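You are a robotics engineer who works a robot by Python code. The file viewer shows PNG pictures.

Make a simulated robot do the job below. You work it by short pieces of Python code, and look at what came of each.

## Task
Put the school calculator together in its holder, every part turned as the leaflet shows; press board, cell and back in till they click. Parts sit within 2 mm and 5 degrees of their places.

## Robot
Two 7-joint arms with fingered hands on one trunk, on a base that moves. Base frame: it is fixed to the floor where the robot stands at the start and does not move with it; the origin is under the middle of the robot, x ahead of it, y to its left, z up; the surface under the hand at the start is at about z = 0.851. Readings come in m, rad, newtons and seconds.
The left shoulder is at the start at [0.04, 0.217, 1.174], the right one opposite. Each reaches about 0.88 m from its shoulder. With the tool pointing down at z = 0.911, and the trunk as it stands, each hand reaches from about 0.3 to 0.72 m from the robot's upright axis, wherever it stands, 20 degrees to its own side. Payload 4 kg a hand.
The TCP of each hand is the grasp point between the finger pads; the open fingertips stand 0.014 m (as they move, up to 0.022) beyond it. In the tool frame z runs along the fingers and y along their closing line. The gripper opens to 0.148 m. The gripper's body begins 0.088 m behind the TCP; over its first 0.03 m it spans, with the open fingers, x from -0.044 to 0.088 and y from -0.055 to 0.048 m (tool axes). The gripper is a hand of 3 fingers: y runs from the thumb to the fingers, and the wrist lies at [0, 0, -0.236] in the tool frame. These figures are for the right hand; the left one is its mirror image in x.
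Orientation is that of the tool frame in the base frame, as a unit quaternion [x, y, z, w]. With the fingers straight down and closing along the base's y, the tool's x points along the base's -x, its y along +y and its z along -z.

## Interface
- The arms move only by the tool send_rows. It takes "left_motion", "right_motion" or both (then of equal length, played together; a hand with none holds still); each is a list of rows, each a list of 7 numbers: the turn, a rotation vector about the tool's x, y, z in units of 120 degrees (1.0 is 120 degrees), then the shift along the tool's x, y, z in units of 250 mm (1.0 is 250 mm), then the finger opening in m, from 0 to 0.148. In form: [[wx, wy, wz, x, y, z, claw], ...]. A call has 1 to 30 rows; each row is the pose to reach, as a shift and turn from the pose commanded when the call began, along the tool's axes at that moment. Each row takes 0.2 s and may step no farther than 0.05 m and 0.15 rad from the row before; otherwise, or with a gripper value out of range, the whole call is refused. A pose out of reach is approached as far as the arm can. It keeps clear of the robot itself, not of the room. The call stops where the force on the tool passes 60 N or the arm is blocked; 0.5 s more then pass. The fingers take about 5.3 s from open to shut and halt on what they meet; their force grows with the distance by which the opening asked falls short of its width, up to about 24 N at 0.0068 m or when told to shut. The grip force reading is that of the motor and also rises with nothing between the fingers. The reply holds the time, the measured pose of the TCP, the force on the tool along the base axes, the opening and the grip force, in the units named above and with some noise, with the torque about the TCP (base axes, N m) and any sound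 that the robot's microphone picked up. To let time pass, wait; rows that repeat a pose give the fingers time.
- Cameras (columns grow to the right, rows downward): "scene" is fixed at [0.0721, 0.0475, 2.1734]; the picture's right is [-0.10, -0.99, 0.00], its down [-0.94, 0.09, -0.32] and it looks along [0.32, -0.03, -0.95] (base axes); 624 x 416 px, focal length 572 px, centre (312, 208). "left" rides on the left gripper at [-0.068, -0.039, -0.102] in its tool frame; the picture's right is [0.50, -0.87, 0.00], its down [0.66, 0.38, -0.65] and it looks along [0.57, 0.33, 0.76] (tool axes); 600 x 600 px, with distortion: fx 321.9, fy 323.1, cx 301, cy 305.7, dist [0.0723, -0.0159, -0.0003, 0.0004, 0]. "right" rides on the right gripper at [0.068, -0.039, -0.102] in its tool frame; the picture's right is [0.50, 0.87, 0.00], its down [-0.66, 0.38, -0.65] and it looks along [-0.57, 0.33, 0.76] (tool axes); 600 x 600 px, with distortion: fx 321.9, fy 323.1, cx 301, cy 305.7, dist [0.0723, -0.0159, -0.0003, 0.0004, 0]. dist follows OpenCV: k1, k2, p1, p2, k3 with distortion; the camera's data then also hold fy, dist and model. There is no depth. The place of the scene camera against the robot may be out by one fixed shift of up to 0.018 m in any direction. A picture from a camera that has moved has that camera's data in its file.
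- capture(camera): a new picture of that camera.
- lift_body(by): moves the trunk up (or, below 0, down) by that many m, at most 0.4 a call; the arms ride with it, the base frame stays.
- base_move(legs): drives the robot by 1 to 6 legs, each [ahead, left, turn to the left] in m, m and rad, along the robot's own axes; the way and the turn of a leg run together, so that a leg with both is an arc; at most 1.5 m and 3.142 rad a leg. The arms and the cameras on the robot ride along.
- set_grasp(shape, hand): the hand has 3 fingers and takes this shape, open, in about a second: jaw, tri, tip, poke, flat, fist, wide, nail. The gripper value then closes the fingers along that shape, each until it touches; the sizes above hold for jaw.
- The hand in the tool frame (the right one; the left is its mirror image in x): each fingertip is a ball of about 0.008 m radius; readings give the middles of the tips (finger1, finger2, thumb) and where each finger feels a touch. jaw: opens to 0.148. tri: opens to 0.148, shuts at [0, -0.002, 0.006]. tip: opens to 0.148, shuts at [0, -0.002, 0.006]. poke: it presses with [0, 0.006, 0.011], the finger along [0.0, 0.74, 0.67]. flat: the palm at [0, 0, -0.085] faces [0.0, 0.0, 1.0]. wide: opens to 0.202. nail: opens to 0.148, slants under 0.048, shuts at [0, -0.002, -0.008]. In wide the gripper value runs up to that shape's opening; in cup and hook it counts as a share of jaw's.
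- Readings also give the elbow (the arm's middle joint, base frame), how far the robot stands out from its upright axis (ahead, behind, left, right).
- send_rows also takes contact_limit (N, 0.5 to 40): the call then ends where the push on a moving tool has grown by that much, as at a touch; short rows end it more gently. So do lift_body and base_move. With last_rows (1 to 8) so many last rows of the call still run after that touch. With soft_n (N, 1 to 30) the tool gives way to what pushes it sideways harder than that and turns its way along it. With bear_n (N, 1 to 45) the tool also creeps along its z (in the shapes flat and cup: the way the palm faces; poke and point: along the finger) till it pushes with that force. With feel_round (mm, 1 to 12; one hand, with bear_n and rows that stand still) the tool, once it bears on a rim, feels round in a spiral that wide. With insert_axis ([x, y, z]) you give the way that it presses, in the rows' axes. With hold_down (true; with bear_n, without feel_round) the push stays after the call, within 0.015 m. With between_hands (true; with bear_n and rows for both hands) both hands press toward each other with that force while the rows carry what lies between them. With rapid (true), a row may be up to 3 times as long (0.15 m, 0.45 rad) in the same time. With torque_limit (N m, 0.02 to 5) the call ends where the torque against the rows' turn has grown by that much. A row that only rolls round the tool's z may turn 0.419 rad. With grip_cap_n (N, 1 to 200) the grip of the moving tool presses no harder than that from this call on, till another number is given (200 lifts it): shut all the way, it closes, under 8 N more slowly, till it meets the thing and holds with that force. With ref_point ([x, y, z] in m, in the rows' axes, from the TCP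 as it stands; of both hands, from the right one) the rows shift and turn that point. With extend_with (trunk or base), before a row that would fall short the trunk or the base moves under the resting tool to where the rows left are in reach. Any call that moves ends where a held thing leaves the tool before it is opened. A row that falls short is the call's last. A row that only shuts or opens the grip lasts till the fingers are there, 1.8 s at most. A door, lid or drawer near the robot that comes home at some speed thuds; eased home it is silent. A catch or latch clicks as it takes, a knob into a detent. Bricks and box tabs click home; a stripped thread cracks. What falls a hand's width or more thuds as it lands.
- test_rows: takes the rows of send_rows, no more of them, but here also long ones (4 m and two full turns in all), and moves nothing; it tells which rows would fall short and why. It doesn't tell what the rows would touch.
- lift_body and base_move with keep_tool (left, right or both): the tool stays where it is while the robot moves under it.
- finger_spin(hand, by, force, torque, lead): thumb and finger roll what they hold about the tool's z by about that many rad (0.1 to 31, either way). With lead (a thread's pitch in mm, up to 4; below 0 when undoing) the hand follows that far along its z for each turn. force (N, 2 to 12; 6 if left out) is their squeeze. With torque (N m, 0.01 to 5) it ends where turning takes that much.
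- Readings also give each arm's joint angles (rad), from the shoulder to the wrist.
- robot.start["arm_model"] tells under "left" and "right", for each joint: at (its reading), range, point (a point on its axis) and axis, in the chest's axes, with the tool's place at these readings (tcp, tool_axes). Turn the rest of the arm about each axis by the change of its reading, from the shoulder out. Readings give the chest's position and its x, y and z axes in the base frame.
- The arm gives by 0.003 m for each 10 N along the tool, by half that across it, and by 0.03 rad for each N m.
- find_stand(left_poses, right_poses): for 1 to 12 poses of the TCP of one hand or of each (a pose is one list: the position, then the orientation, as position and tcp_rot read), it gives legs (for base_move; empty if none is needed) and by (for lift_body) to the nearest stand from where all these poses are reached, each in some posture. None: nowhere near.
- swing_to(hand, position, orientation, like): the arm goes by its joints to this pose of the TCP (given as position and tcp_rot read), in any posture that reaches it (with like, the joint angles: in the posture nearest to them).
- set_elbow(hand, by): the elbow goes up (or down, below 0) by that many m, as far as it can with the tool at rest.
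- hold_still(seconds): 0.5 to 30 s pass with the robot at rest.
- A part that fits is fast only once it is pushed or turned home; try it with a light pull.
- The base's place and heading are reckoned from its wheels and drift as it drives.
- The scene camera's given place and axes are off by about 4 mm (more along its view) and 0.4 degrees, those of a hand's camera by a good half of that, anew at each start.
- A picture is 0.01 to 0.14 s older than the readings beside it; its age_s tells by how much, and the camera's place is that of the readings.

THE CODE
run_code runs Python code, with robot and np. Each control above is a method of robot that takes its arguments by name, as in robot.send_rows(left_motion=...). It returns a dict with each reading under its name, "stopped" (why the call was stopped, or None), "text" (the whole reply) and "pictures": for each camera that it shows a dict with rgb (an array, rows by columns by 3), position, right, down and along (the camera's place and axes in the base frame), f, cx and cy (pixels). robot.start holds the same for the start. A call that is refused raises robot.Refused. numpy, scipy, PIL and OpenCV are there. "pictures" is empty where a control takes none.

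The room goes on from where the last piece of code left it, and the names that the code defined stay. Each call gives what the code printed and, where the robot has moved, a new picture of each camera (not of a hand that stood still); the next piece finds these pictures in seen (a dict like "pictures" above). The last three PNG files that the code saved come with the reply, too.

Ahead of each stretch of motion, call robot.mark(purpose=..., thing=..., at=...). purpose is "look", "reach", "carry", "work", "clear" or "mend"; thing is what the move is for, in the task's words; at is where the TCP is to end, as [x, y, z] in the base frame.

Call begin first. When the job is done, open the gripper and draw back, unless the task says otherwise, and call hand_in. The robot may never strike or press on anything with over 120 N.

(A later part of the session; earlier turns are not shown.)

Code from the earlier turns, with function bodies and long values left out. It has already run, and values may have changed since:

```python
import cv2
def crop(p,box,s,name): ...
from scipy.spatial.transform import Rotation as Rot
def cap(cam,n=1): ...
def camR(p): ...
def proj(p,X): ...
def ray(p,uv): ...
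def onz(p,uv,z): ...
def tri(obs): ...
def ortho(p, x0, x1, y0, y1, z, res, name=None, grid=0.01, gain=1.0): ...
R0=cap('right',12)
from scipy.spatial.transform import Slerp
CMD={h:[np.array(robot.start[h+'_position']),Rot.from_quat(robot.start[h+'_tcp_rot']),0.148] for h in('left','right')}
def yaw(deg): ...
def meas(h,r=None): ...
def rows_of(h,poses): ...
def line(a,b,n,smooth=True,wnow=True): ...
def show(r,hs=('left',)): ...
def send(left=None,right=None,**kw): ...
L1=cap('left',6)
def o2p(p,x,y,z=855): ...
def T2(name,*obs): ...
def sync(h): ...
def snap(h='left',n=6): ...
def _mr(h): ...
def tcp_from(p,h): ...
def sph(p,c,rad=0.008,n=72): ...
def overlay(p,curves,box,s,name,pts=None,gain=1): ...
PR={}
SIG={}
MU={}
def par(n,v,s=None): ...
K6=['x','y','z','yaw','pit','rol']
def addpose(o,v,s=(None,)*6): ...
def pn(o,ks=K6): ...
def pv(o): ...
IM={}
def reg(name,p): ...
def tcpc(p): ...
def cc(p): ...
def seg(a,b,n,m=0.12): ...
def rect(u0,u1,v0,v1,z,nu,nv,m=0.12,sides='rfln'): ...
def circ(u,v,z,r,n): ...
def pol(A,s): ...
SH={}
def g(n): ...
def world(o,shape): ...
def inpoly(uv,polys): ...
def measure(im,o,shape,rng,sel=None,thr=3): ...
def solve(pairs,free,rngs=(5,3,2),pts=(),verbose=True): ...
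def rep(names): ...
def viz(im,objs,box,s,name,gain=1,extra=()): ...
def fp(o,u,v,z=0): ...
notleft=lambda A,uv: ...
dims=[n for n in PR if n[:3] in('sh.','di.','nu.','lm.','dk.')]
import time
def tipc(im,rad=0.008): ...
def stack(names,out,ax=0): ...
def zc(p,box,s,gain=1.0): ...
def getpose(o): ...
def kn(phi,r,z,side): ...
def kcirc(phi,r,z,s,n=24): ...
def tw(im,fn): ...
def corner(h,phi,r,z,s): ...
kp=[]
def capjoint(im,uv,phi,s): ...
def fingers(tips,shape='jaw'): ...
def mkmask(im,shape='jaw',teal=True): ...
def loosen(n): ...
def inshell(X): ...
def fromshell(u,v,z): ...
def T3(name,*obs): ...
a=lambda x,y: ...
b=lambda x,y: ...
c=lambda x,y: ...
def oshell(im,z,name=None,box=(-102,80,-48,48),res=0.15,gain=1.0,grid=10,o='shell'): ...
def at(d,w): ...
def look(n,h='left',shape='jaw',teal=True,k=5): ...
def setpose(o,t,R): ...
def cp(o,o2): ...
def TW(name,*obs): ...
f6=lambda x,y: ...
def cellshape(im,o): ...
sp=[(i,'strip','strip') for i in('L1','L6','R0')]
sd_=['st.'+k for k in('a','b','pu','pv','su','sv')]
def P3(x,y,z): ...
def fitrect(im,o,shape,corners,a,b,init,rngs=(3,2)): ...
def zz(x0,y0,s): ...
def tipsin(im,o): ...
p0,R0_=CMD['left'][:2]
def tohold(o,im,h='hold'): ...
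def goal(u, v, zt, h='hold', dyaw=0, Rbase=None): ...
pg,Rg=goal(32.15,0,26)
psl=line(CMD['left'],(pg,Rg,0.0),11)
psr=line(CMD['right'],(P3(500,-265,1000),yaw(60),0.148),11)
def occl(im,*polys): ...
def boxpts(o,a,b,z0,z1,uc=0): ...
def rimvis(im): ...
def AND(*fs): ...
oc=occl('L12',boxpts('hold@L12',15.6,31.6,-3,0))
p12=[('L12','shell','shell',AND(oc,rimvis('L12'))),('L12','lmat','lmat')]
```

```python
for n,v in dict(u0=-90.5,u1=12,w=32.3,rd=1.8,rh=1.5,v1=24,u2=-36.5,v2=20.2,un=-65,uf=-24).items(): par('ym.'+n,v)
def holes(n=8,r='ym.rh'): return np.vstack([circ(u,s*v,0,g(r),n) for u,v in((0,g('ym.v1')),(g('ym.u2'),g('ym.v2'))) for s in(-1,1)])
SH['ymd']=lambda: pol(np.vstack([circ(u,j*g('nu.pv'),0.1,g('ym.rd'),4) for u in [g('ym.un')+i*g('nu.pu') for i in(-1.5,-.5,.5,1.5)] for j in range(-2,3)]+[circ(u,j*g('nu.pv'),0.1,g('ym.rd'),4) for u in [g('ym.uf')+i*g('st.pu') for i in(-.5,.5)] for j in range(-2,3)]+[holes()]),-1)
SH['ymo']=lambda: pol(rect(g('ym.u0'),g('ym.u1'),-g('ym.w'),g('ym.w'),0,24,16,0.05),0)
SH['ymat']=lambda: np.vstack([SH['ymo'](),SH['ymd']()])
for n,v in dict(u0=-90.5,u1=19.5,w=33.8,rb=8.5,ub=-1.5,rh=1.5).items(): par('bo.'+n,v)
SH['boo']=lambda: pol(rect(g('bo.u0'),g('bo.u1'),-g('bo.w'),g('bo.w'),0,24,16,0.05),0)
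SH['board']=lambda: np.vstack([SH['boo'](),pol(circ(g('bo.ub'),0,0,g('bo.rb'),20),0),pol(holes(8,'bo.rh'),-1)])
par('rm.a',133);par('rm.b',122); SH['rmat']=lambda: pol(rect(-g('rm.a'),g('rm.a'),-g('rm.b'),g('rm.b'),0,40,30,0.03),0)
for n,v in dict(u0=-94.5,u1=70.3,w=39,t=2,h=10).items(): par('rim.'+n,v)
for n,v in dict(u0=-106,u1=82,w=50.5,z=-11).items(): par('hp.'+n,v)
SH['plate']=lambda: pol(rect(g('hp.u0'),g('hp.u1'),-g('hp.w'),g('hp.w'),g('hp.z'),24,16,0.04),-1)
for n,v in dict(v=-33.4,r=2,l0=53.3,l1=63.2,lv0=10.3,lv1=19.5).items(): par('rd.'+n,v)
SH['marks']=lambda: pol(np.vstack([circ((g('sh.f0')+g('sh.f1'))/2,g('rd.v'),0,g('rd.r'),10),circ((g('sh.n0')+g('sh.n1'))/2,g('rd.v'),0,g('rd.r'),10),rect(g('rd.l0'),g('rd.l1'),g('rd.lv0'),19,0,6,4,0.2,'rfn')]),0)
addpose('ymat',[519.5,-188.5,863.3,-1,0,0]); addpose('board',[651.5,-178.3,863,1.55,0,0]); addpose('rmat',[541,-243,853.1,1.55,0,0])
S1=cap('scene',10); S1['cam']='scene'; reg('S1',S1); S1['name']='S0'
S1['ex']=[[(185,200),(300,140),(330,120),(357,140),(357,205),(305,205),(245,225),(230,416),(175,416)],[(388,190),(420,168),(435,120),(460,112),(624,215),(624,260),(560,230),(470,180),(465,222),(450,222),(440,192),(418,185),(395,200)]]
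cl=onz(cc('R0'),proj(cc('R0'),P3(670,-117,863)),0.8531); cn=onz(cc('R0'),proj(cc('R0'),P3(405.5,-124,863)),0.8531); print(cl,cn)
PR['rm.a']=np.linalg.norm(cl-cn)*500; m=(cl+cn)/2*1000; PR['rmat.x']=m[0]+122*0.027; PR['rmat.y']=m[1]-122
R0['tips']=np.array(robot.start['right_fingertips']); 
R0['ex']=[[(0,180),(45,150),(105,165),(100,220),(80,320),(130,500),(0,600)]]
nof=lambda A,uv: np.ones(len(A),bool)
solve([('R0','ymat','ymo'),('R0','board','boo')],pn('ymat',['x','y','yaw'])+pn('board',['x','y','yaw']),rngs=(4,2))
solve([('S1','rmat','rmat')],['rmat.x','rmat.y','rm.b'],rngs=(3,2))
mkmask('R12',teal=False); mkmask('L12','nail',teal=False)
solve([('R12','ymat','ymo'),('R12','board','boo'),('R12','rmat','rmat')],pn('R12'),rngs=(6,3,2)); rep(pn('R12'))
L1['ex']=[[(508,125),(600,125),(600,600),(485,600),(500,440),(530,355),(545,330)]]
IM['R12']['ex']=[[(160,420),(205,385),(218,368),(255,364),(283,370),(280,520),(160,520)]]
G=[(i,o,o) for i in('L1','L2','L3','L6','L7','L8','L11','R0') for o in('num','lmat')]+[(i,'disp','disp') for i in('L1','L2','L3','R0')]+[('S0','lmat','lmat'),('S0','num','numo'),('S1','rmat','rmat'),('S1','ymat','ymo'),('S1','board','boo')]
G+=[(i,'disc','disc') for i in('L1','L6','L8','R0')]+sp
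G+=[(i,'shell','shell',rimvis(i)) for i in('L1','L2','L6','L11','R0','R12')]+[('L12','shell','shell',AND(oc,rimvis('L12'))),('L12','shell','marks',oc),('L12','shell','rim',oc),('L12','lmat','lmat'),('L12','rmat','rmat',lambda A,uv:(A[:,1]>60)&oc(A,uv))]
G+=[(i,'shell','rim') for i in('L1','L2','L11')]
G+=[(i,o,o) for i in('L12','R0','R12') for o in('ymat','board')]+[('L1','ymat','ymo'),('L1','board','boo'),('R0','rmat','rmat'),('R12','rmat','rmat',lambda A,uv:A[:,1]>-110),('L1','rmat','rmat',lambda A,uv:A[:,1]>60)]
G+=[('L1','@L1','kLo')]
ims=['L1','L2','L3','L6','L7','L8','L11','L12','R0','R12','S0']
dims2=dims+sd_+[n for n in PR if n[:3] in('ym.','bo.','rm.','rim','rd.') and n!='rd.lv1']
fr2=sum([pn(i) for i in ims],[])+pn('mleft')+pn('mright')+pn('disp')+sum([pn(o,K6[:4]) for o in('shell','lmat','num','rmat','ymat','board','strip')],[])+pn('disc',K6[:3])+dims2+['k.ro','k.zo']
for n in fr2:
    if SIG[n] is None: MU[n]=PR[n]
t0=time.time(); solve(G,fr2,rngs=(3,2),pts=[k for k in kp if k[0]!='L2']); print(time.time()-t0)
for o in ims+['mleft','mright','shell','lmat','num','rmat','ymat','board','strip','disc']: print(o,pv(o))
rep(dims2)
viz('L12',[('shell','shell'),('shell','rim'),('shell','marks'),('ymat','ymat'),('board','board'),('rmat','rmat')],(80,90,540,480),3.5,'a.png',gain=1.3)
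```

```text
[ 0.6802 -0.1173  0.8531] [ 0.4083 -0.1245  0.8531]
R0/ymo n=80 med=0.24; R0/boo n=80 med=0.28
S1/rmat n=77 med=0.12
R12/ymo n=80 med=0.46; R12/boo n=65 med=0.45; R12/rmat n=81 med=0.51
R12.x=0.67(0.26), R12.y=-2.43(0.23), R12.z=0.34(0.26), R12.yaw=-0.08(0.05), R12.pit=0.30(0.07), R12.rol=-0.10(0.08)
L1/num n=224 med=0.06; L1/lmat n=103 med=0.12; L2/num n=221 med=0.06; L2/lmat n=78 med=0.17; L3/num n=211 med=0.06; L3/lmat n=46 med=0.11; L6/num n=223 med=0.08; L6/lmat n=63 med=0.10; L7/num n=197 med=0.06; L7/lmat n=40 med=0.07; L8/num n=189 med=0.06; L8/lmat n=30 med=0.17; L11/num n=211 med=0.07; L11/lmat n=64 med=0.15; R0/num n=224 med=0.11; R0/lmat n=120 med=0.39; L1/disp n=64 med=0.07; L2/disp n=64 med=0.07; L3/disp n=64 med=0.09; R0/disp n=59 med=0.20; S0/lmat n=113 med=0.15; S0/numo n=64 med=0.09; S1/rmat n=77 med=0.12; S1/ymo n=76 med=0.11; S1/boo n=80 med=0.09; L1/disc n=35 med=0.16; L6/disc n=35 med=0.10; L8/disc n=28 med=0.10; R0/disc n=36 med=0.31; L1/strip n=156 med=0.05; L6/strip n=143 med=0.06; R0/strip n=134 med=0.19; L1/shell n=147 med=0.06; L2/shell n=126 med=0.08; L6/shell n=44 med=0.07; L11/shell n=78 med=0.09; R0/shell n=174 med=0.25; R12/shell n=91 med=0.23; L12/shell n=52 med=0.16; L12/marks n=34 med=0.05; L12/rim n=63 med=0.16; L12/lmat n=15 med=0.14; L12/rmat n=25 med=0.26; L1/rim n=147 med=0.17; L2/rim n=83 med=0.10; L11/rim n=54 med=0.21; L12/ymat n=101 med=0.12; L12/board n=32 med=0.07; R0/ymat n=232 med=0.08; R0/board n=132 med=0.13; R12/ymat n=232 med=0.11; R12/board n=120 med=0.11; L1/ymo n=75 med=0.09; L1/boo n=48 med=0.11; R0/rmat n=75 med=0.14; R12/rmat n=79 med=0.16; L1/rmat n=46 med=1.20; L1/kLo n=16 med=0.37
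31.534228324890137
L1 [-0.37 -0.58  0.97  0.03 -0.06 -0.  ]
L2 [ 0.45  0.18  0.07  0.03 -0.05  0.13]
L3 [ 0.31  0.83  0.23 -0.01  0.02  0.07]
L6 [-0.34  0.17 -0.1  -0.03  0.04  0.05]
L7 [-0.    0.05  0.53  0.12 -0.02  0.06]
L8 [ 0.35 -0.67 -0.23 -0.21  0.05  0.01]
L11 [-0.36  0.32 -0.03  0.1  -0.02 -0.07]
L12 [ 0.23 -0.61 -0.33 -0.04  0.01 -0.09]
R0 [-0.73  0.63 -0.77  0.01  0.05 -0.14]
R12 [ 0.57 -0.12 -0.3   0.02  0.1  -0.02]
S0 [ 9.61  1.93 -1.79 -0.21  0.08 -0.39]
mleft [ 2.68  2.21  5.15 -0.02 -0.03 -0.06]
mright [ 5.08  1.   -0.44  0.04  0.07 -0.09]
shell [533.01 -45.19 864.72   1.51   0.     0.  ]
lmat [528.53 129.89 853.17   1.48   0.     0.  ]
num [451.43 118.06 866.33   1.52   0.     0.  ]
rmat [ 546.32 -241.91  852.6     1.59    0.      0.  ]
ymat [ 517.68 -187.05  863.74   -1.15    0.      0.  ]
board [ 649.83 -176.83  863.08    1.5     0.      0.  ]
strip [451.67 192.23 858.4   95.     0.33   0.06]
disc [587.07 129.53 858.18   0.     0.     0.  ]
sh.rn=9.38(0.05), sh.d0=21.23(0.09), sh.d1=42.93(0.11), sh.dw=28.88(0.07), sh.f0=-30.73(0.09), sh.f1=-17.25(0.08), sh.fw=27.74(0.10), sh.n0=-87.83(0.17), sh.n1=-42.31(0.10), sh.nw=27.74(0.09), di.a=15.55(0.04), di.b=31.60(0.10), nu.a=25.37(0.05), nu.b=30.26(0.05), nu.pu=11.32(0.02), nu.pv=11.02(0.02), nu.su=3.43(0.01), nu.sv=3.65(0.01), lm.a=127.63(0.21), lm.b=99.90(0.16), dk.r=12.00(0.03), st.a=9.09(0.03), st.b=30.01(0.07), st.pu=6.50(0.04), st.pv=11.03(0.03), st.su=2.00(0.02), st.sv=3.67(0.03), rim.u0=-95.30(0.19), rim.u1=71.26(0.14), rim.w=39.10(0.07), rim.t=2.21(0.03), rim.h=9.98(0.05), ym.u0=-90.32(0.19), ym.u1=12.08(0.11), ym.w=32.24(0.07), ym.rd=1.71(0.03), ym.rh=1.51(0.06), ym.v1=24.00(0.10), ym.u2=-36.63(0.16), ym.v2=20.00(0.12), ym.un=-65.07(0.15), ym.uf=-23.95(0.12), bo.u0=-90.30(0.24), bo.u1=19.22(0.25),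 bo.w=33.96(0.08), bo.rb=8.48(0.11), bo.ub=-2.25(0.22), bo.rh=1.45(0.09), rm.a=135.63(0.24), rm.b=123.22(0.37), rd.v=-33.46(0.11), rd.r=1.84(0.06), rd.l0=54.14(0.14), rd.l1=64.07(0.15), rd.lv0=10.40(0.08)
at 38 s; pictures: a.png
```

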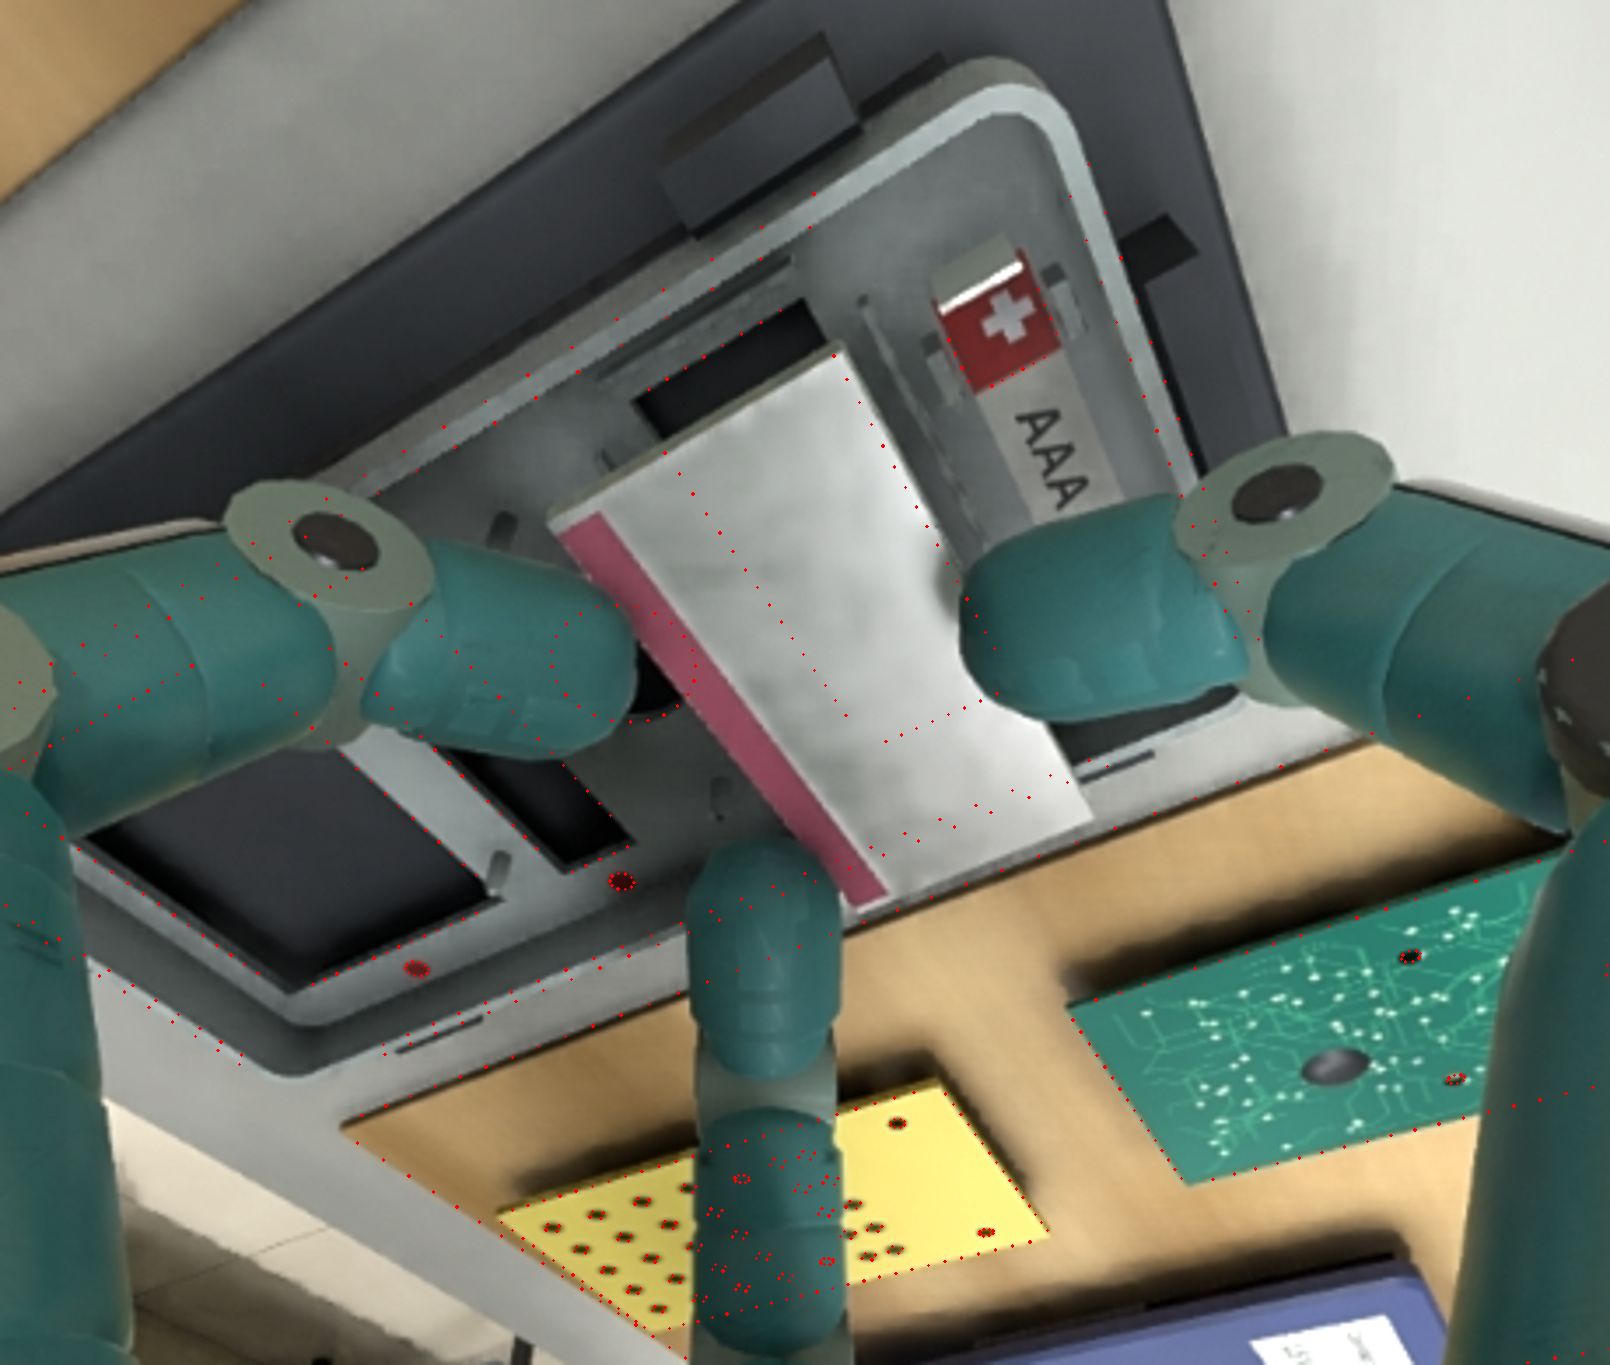

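```python
def relshell(o):
    t,R=getpose(o); ts,Rs=getpose('shell'); return np.round(np.r_[inshell(t),(Rs.inv()*R).as_euler('ZYX',degrees=True)],2)
solve([('L12','hold@L12','disp'),('L11','hold@L11','disp')],pn('hold'),rngs=(3,1.5)); rep(pn('hold')); print(relshell('hold@L12'))
CMD['left']=[*tcpc(IM['L12']),0.0]
pg,Rg=goal(32.08,0,10.5)
r=send(left=line(CMD['left'],(pg,Rg,0.0),6),contact_limit=3)
def loc(im,oc=nof,objs=('shell','marks','rim','ymat','board','lmat','rmat'),rngs=(5,3,1.5),shsel=nof):
    ps=[]
    for o in objs:
        if o=='shell': ps.append((im,'shell','shell',AND(oc,rimvis(im),shsel)))
        elif o=='marks': ps.append((im,'shell',o,AND(oc,rimvis(im),shsel)))
        elif o in('rim','plate'): ps.append((im,'shell',o,oc))
        elif o=='rmat' and IM[im]['cam']=='left': ps.append((im,o,o,AND(oc,lambda A,uv:A[:,1]>60)))
        elif isinstance(o,tuple): ps.append((im,o[0],o[1],oc))
        else: ps.append((im,o,o,oc))
    solve(ps,pn(im),rngs=rngs); rep(pn(im))
look('L13',shape='nail',teal=False)
solve([('L13','hold@L13','disp')],pn('hold'),rngs=(2,1.5)); rep(pn('hold'))
oc=occl('L13',boxpts('hold@L13',15.6,31.6,-3,0)); loc('L13',oc); print(relshell('hold@L13'))
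viz('L13',[('shell','shell'),('shell','rim'),('shell','marks'),('hold@L13','disp')],(130,100,480,420),4.5,'a.png',gain=1.3)
```

```text
L12/disp n=45 med=0.14; L11/disp n=45 med=0.13
hold.x=0.87(0.11), hold.y=-7.88(0.06), hold.z=-2.67(0.19), hold.yaw=-90.05(0.09), hold.pit=-2.01(0.29), hold.rol=180.19(0.18)
[31.74 -0.38 25.33 -0.16  1.79  0.01]
t 39.5 stopped: None
left pos [ 0.558  -0.0413  0.8749] ypr [91.3  -0.    0.32] cmd [ 0.5572 -0.0437  0.8726] F [0.1, -0.8, -0.1] T [0.01, -0.05, -0.03] w 0.0363 g 4.9
  tips [[-0.0197, 0.0139, -0.0093], [0.0197, 0.0144, -0.0089], [0.0001, -0.0282, -0.0075]]
   left_touch : [[-0.0177, 0.0064, -0.0004], [0.0185, 0.0065, -0.0019], [0.0005, -0.0234, -0.0004]]
   left joints allow a turn about the tool's z of : [3.665, -2.618]
L13/disp n=47 med=0.06
hold.x=0.73(0.13), hold.y=-8.07(0.07), hold.z=-2.93(0.24), hold.yaw=-90.07(0.10), hold.pit=-2.33(0.37), hold.rol=180.49(0.22)
L13/shell n=63 med=0.25; L13/marks n=33 med=0.07; L13/rim n=58 med=0.17; L13/ymat n=101 med=0.15; L13/board n=27 med=0.07; L13/lmat n=13 med=0.26; L13/rmat n=28 med=0.34
L13.x=-0.72(0.02), L13.y=-1.34(0.02), L13.z=-0.76(0.04), L13.yaw=-0.04(0.01), L13.pit=-0.04(0.02), L13.rol=-0.12(0.02)
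[32.18  0.33 12.14 -0.14  2.68  0.43]
at 39 s; pictures: scene, left, a.png
```

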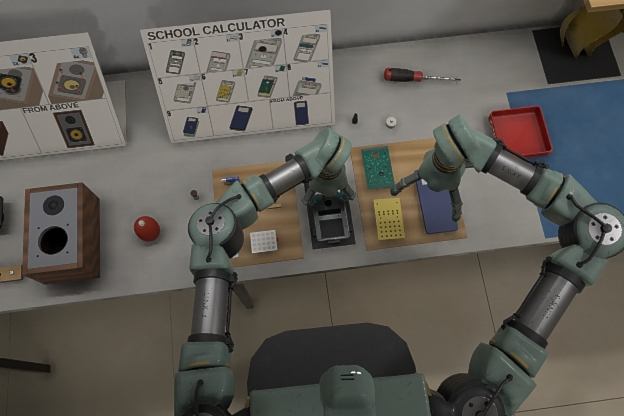

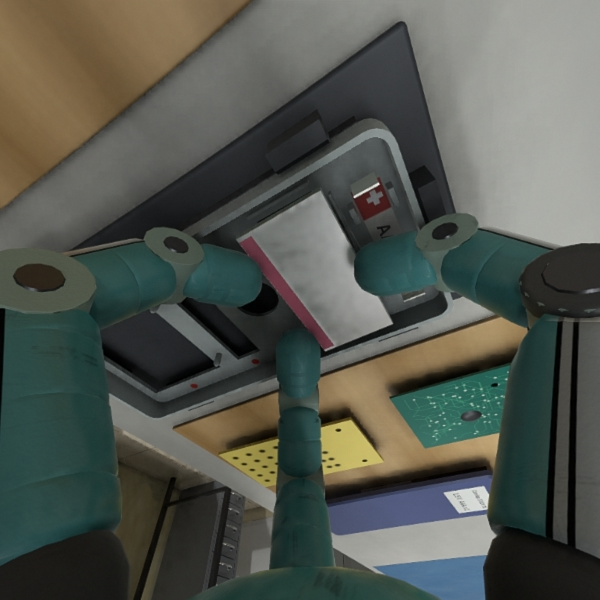

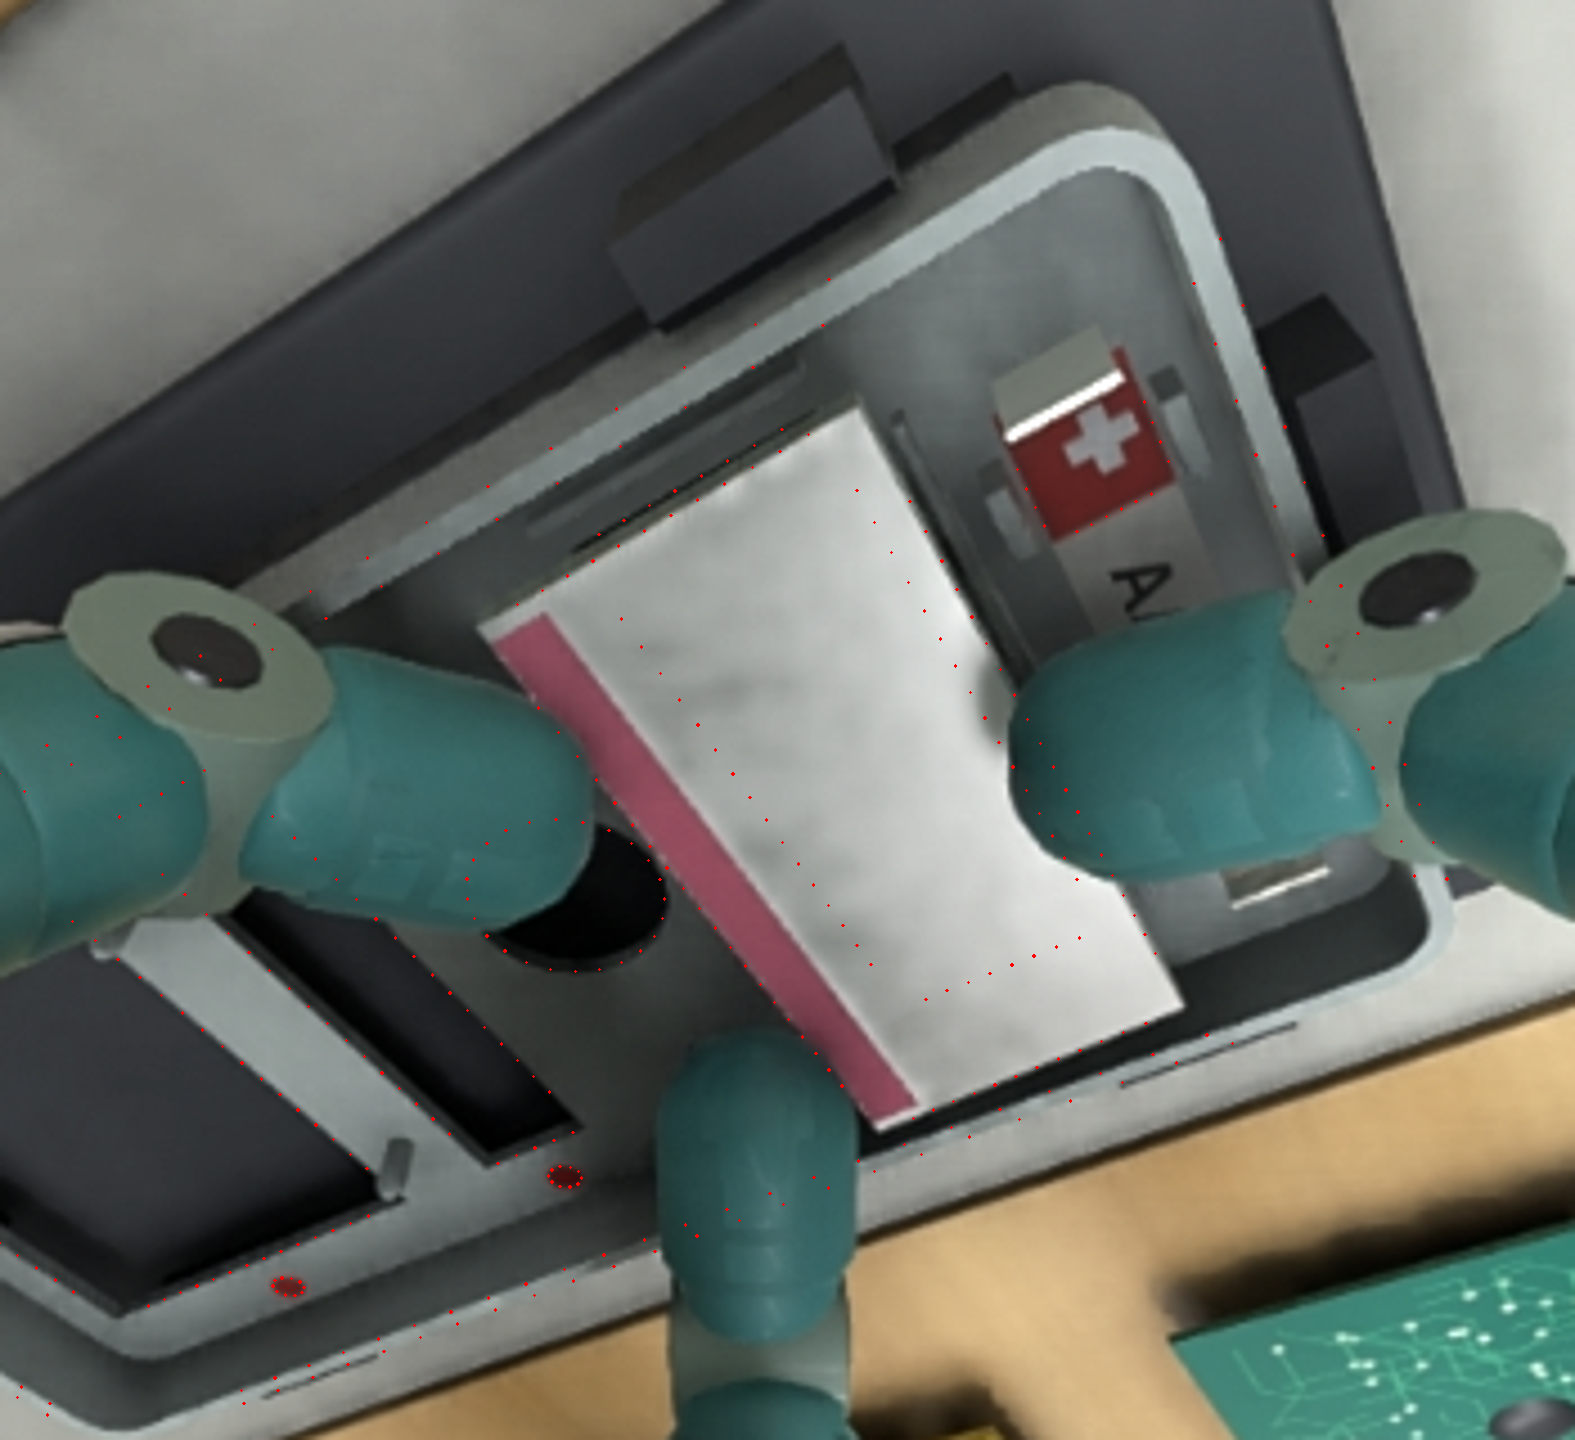

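```python
CMD['left']=[*tcpc(IM['L13']),0.0]
pg=CMD['left'][0]+P3(-0.05,-0.2,-3.8)
r=send(left=line(CMD['left'],(pg,CMD['left'][1],0.0),6,False),contact_limit=2)
look('L14',shape='nail',teal=False)
solve([('L14','hold@L14','disp')],pn('hold'),rngs=(2,1.5)); rep(pn('hold'))
oc=occl('L14',boxpts('hold@L14',15.6,31.6,-3,0)); loc('L14',oc); print(relshell('hold@L14')); print(tipsin('L14','shell'))
```

```text
t 41.3 stopped: None
left pos [ 0.5564 -0.0427  0.8704] ypr [91.3   0.08  0.41] cmd [ 0.557  -0.0437  0.8702] F [1.1, 0.6, 1.1] T [-0.02, 0.05, -0.02] w 0.0363 g 5.2
  tips [[-0.0197, 0.0139, -0.0093], [0.0197, 0.0144, -0.0089], [0.0001, -0.0282, -0.0075]]
   left_touch : [[-0.0176, 0.0066, -0.0004], [0.0184, 0.0066, -0.0023], [0.0005, -0.0236, -0.0017]]
   left joints allow a turn about the tool's z of : [3.665, -2.618]
L14/disp n=47 med=0.05
hold.x=0.81(0.13), hold.y=-8.02(0.07), hold.z=-2.80(0.23), hold.yaw=-90.11(0.10), hold.pit=-2.30(0.37), hold.rol=180.40(0.21)
L14/shell n=63 med=0.27; L14/marks n=34 med=0.07; L14/rim n=58 med=0.17; L14/ymat n=100 med=0.15; L14/board n=26 med=0.06; L14/lmat n=13 med=0.34; L14/rmat n=27 med=0.42
L14.x=0.39(0.02), L14.y=-0.99(0.02), L14.z=-1.11(0.04), L14.yaw=0.01(0.01), L14.pit=-0.08(0.02), L14.rol=-0.02(0.02)
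[31.74 -0.32  8.01 -0.08  2.62  0.34]
[[  9.9  20.3  14.6]
 [  9.3 -19.1  14.2]
 [ 52.    0.3  12.6]]
at 41 s; pictures: scene, left
```

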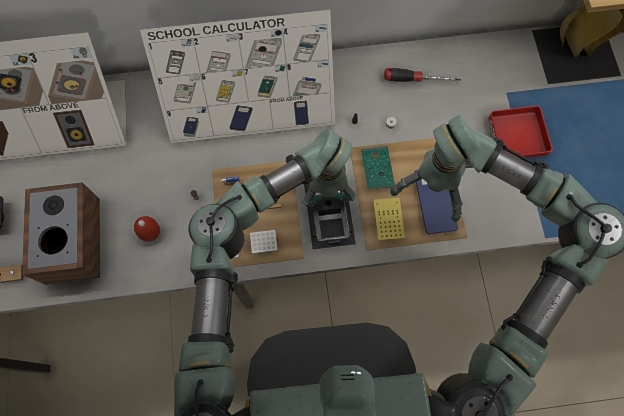

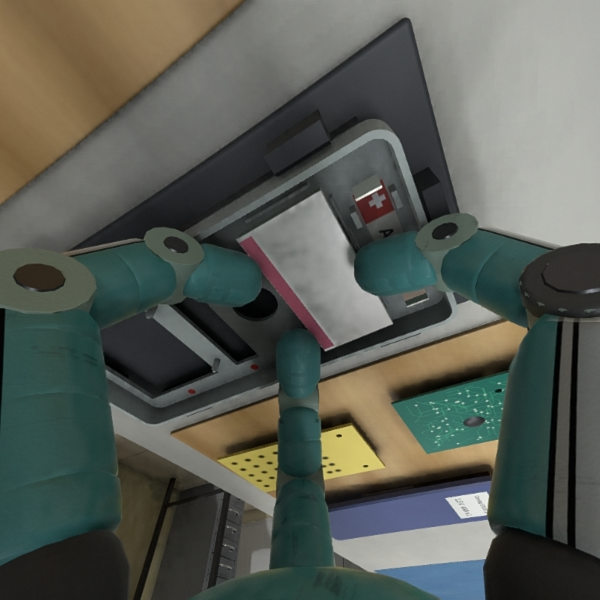

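```python
tg=(CMD['left'][0],CMD['left'][1],0.042)
r=send(left=[tg]*2)
look('L15',shape='nail',teal=False)
setpose('din',fromshell(32.08,0,3),getpose('shell')[1])
oc=occl('L15',boxpts('din',16.5,32.5,-3,5)); loc('L15',oc); print(tipsin('L15','shell'))
viz('L15',[('din','disp')],(130,100,480,420),4.5,'a.png',gain=1.3)
```

```text
t 42.6 stopped: None
left pos [ 0.5564 -0.043   0.8703] ypr [91.3  -0.01  0.49] cmd [ 0.557  -0.0437  0.8702] F [-0.2, 0.6, -1.2] T [0.03, 0.01, -0.01] w 0.0419 g 0.0
  tips [[-0.0252, 0.015, -0.0092], [0.0245, 0.0142, -0.0082], [0.0002, -0.0294, -0.0078]]
   left_mean force : [0.06, 0.01, 0.08]
   right_mean force : [0.03, 0.0, -0.08]
   left joints allow a turn about the tool's z of : [3.665, -2.618]
L15/shell n=79 med=0.36; L15/marks n=34 med=0.07; L15/rim n=57 med=0.18; L15/ymat n=109 med=0.16; L15/board n=26 med=0.13; L15/lmat n=13 med=0.25; L15/rmat n=32 med=0.41
L15.x=0.28(0.02), L15.y=-1.02(0.02), L15.z=-1.23(0.04), L15.yaw=0.06(0.01), L15.pit=-0.11(0.02), L15.rol=-0.04(0.02)
[[  8.7  25.5  14.3]
 [  9.4 -24.2  13.4]
 [ 53.   -0.   12.7]]
at 43 s; pictures: scene, left, a.png
```

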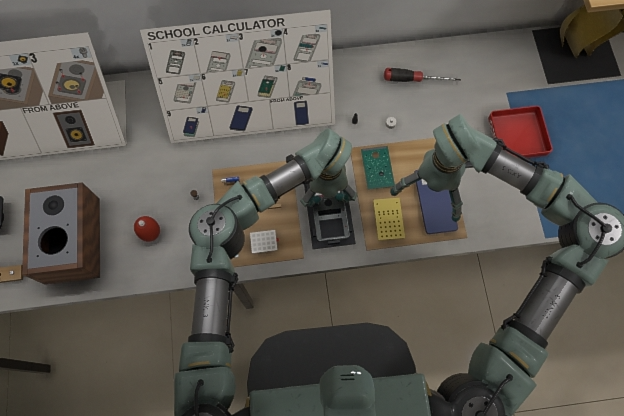

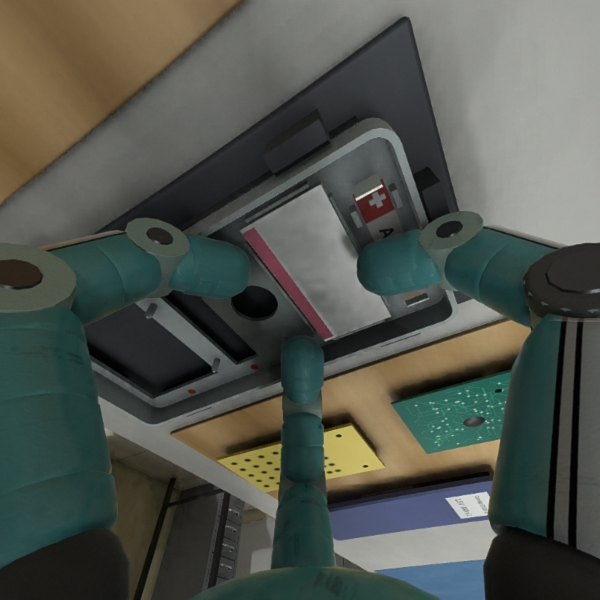

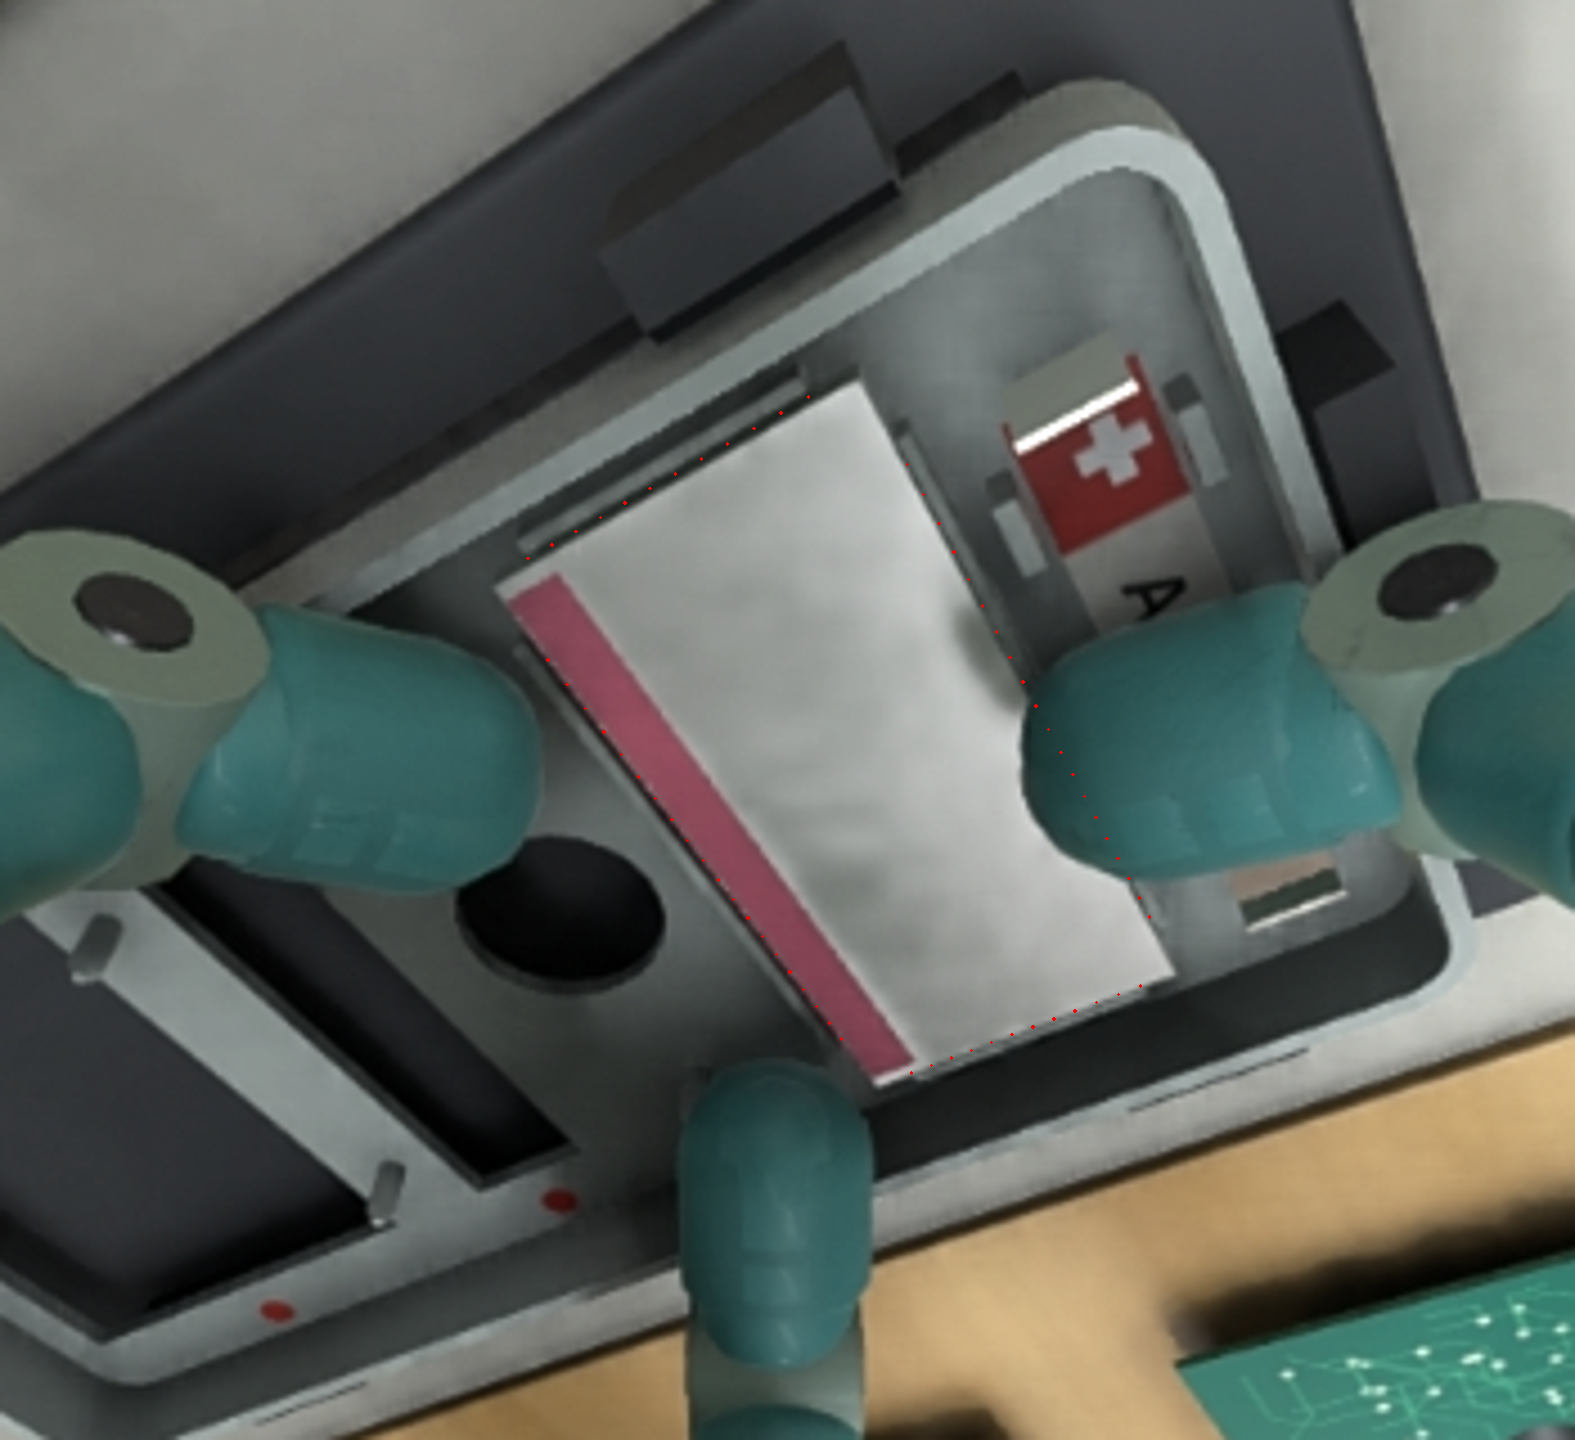

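```python
solve([('L15','din','disp')],pn('din'),rngs=(2,1.5)); print('display',relshell('din'))
assert relshell('din')[2]<3.8
from scipy.interpolate import PchipInterpolator
def arc(a,b,ztop,n,w=None,wdelay=0,up=0.3,down=0.3):
    # flowing path: rise, cross, sink
    sl=Slerp([0,1],Rot.concatenate([a[1],b[1]])); out=[]; sm=lambda s:(lambda q:3*q*q-2*q**3)(float(np.clip(s,0,1)))
    for i in range(1,n+1):
        s=i/n; h=sm((s-up*0.55)/(1-up*0.55-down*0.3))
        p=np.asarray(a[0])*(1-h)+np.asarray(b[0])*h
        p[2]=a[0][2]+(ztop-a[0][2])*(sm(s/up) if up else 1)+(b[0][2]-ztop)*(sm((s-1+down)/down) if down else 0)
        out.append((p,sl(h),a[2] if i<=wdelay else b[2]))
    return out
CMD['left']=[*tcpc(IM['L15']),0.042]
cdk=getpose('disc')[0]
robot.mark(purpose='reach',thing='round key',at=[float(cdk[0]),float(cdk[1]),0.853])
r=send(left=arc(CMD['left'],(np.r_[cdk[:2],0.872],yaw(31.5),0.034),0.902,18))
look('L16',shape='nail',teal=False); loc('L16',objs=('num','lmat','strip','disc'))
print(tipsin('L16','disc'),tcpc(IM['L16'])[0]-cdk)
viz('L16',[('disc','disc'),('num','num'),('strip','strip')],(130,150,480,520),4,'a.png',gain=1.1)
```

```text
L15/disp n=52 med=0.06
display [31.64 -0.79  2.27 -0.16  0.16 -0.01]
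t 46.6 stopped: None
left pos [0.5866 0.1296 0.8737] ypr [31.58 -0.08  0.69] cmd [0.5871 0.1295 0.872 ] F [-0.4, -0.1, -0.9] T [0.03, -0.02, 0.0] w 0.0338 g 0.1
  tips [[-0.0221, 0.0116, -0.008], [0.021, 0.0116, -0.0083], [0.0005, -0.0247, -0.0084]]
   left joints allow a turn about the tool's z of : [2.443, -4.014]
L16/num n=74 med=0.12; L16/lmat n=53 med=0.23; L16/strip n=156 med=0.07; L16/disc n=36 med=0.26
L16.x=-0.13(0.02), L16.y=-0.36(0.04), L16.z=0.26(0.06), L16.yaw=0.04(0.01), L16.pit=-0.04(0.02), L16.rol=-0.01(0.02)
[[ 12.   21.8  23.1]
 [-24.7  -0.8  23.3]
 [ 11.8 -20.9  23.1]] [-0.0007  0.0004  0.015 ]
at 47 s; pictures: scene, left, a.png
```

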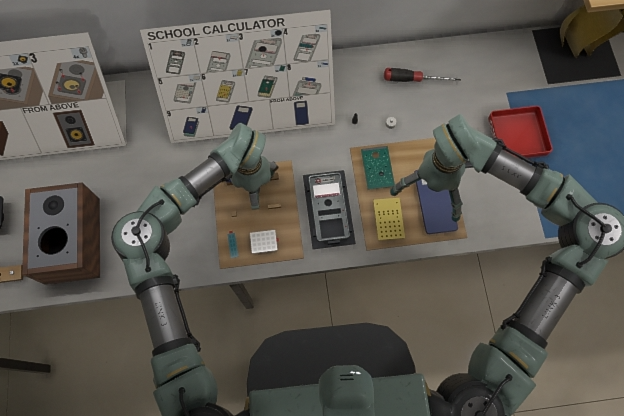

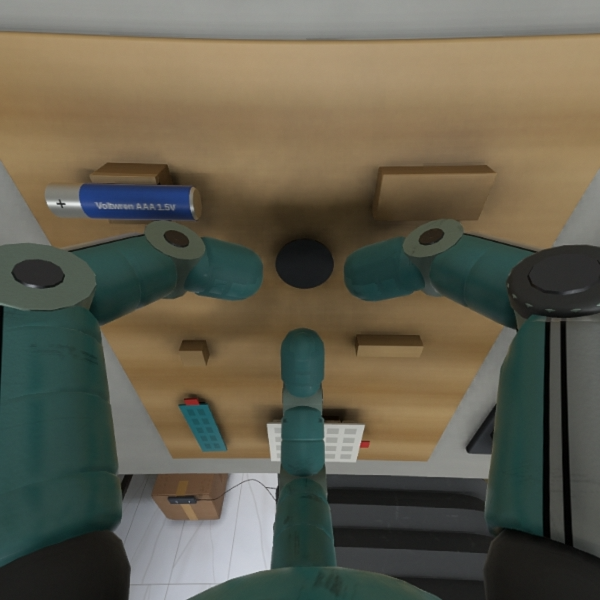

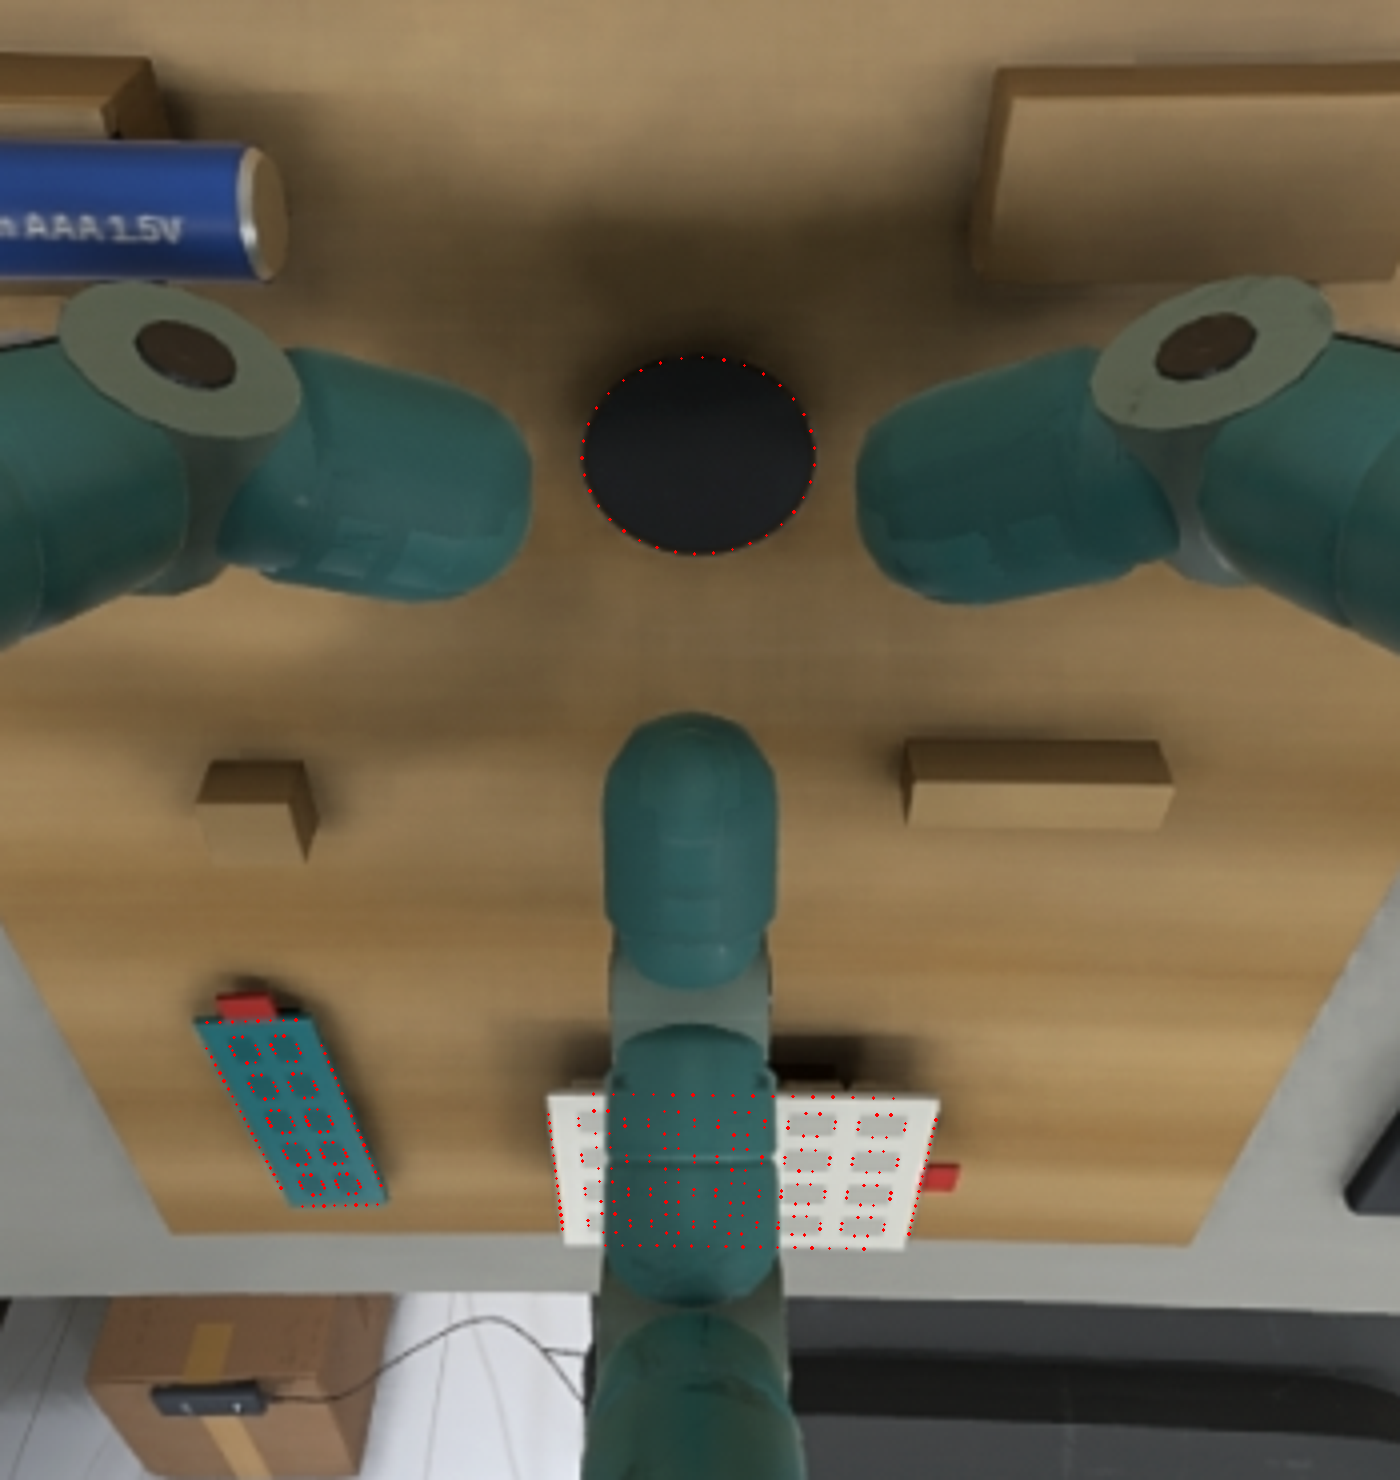

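```python
CMD['left']=[*tcpc(IM['L16']),0.034]
Rk=yaw(-3)
ps=line(CMD['left'],(np.r_[cdk[:2],0.868],Rk,0.034),6); ps+=line(ps[-1],(np.r_[cdk[:2],0.8555],Rk,0.034),4)
r=send(left=ps,contact_limit=4)
assert not r['stopped']
r=send(left=[ps[-1]]*5,bear_n=3)
look('L17',shape='nail',teal=False); loc('L17',objs=('num','lmat','strip','disc')); print(tipsin('L17','disc'),tcpc(IM['L17'])[0]-cdk)
```

```text
t 49.0 stopped: None
left pos [0.5882 0.1306 0.8564] ypr [-3.32 -0.24 -0.22] cmd [0.5871 0.1295 0.8555] F [0.4, 0.8, -0.2] T [0.02, 0.02, 0.01] w 0.0338 g 0.0
  tips [[-0.0221, 0.0116, -0.008], [0.021, 0.0116, -0.0083], [0.0005, -0.0247, -0.0084]]
   left joints allow a turn about the tool's z of : [1.745, -4.538]
t 50.2 stopped: None
left pos [0.5873 0.1307 0.8536] ypr [-3.32 -0.35 -0.22] cmd [0.5873 0.1307 0.8536] F [0.1, 0.8, 4.8] T [0.01, 0.03, -0.01] w 0.0338 g 0.0
  tips [[-0.0221, 0.0116, -0.008], [0.0209, 0.0119, -0.0092], [0.0005, -0.0247, -0.0084]]
   left_mean force : [-0.01, -0.03, 1.02]
   left_touch : [[-0.0162, 0.0127, 0.0003], [0.0176, 0.0101, -0.0012], [-0.0008, -0.0239, 0.0009]]
   right_mean force : [-0.06, 0.2, 0.26]
   left joints allow a turn about the tool's z of : [1.745, -4.538]
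L17/num n=53 med=0.08; L17/lmat n=35 med=0.39; L17/strip n=72 med=0.12; L17/disc n=36 med=0.15
L17.x=0.10(0.02), L17.y=-0.58(0.04), L17.z=-0.54(0.05), L17.yaw=0.04(0.02), L17.pit=0.17(0.03), L17.rol=-0.08(0.04)
[[ 22.8  10.8   2. ]
 [-20.1  13.5   3.1]
 [ -1.8 -24.2   2.6]] [ 0.0001  0.0004 -0.006 ]
at 50 s; pictures: scene, left
```

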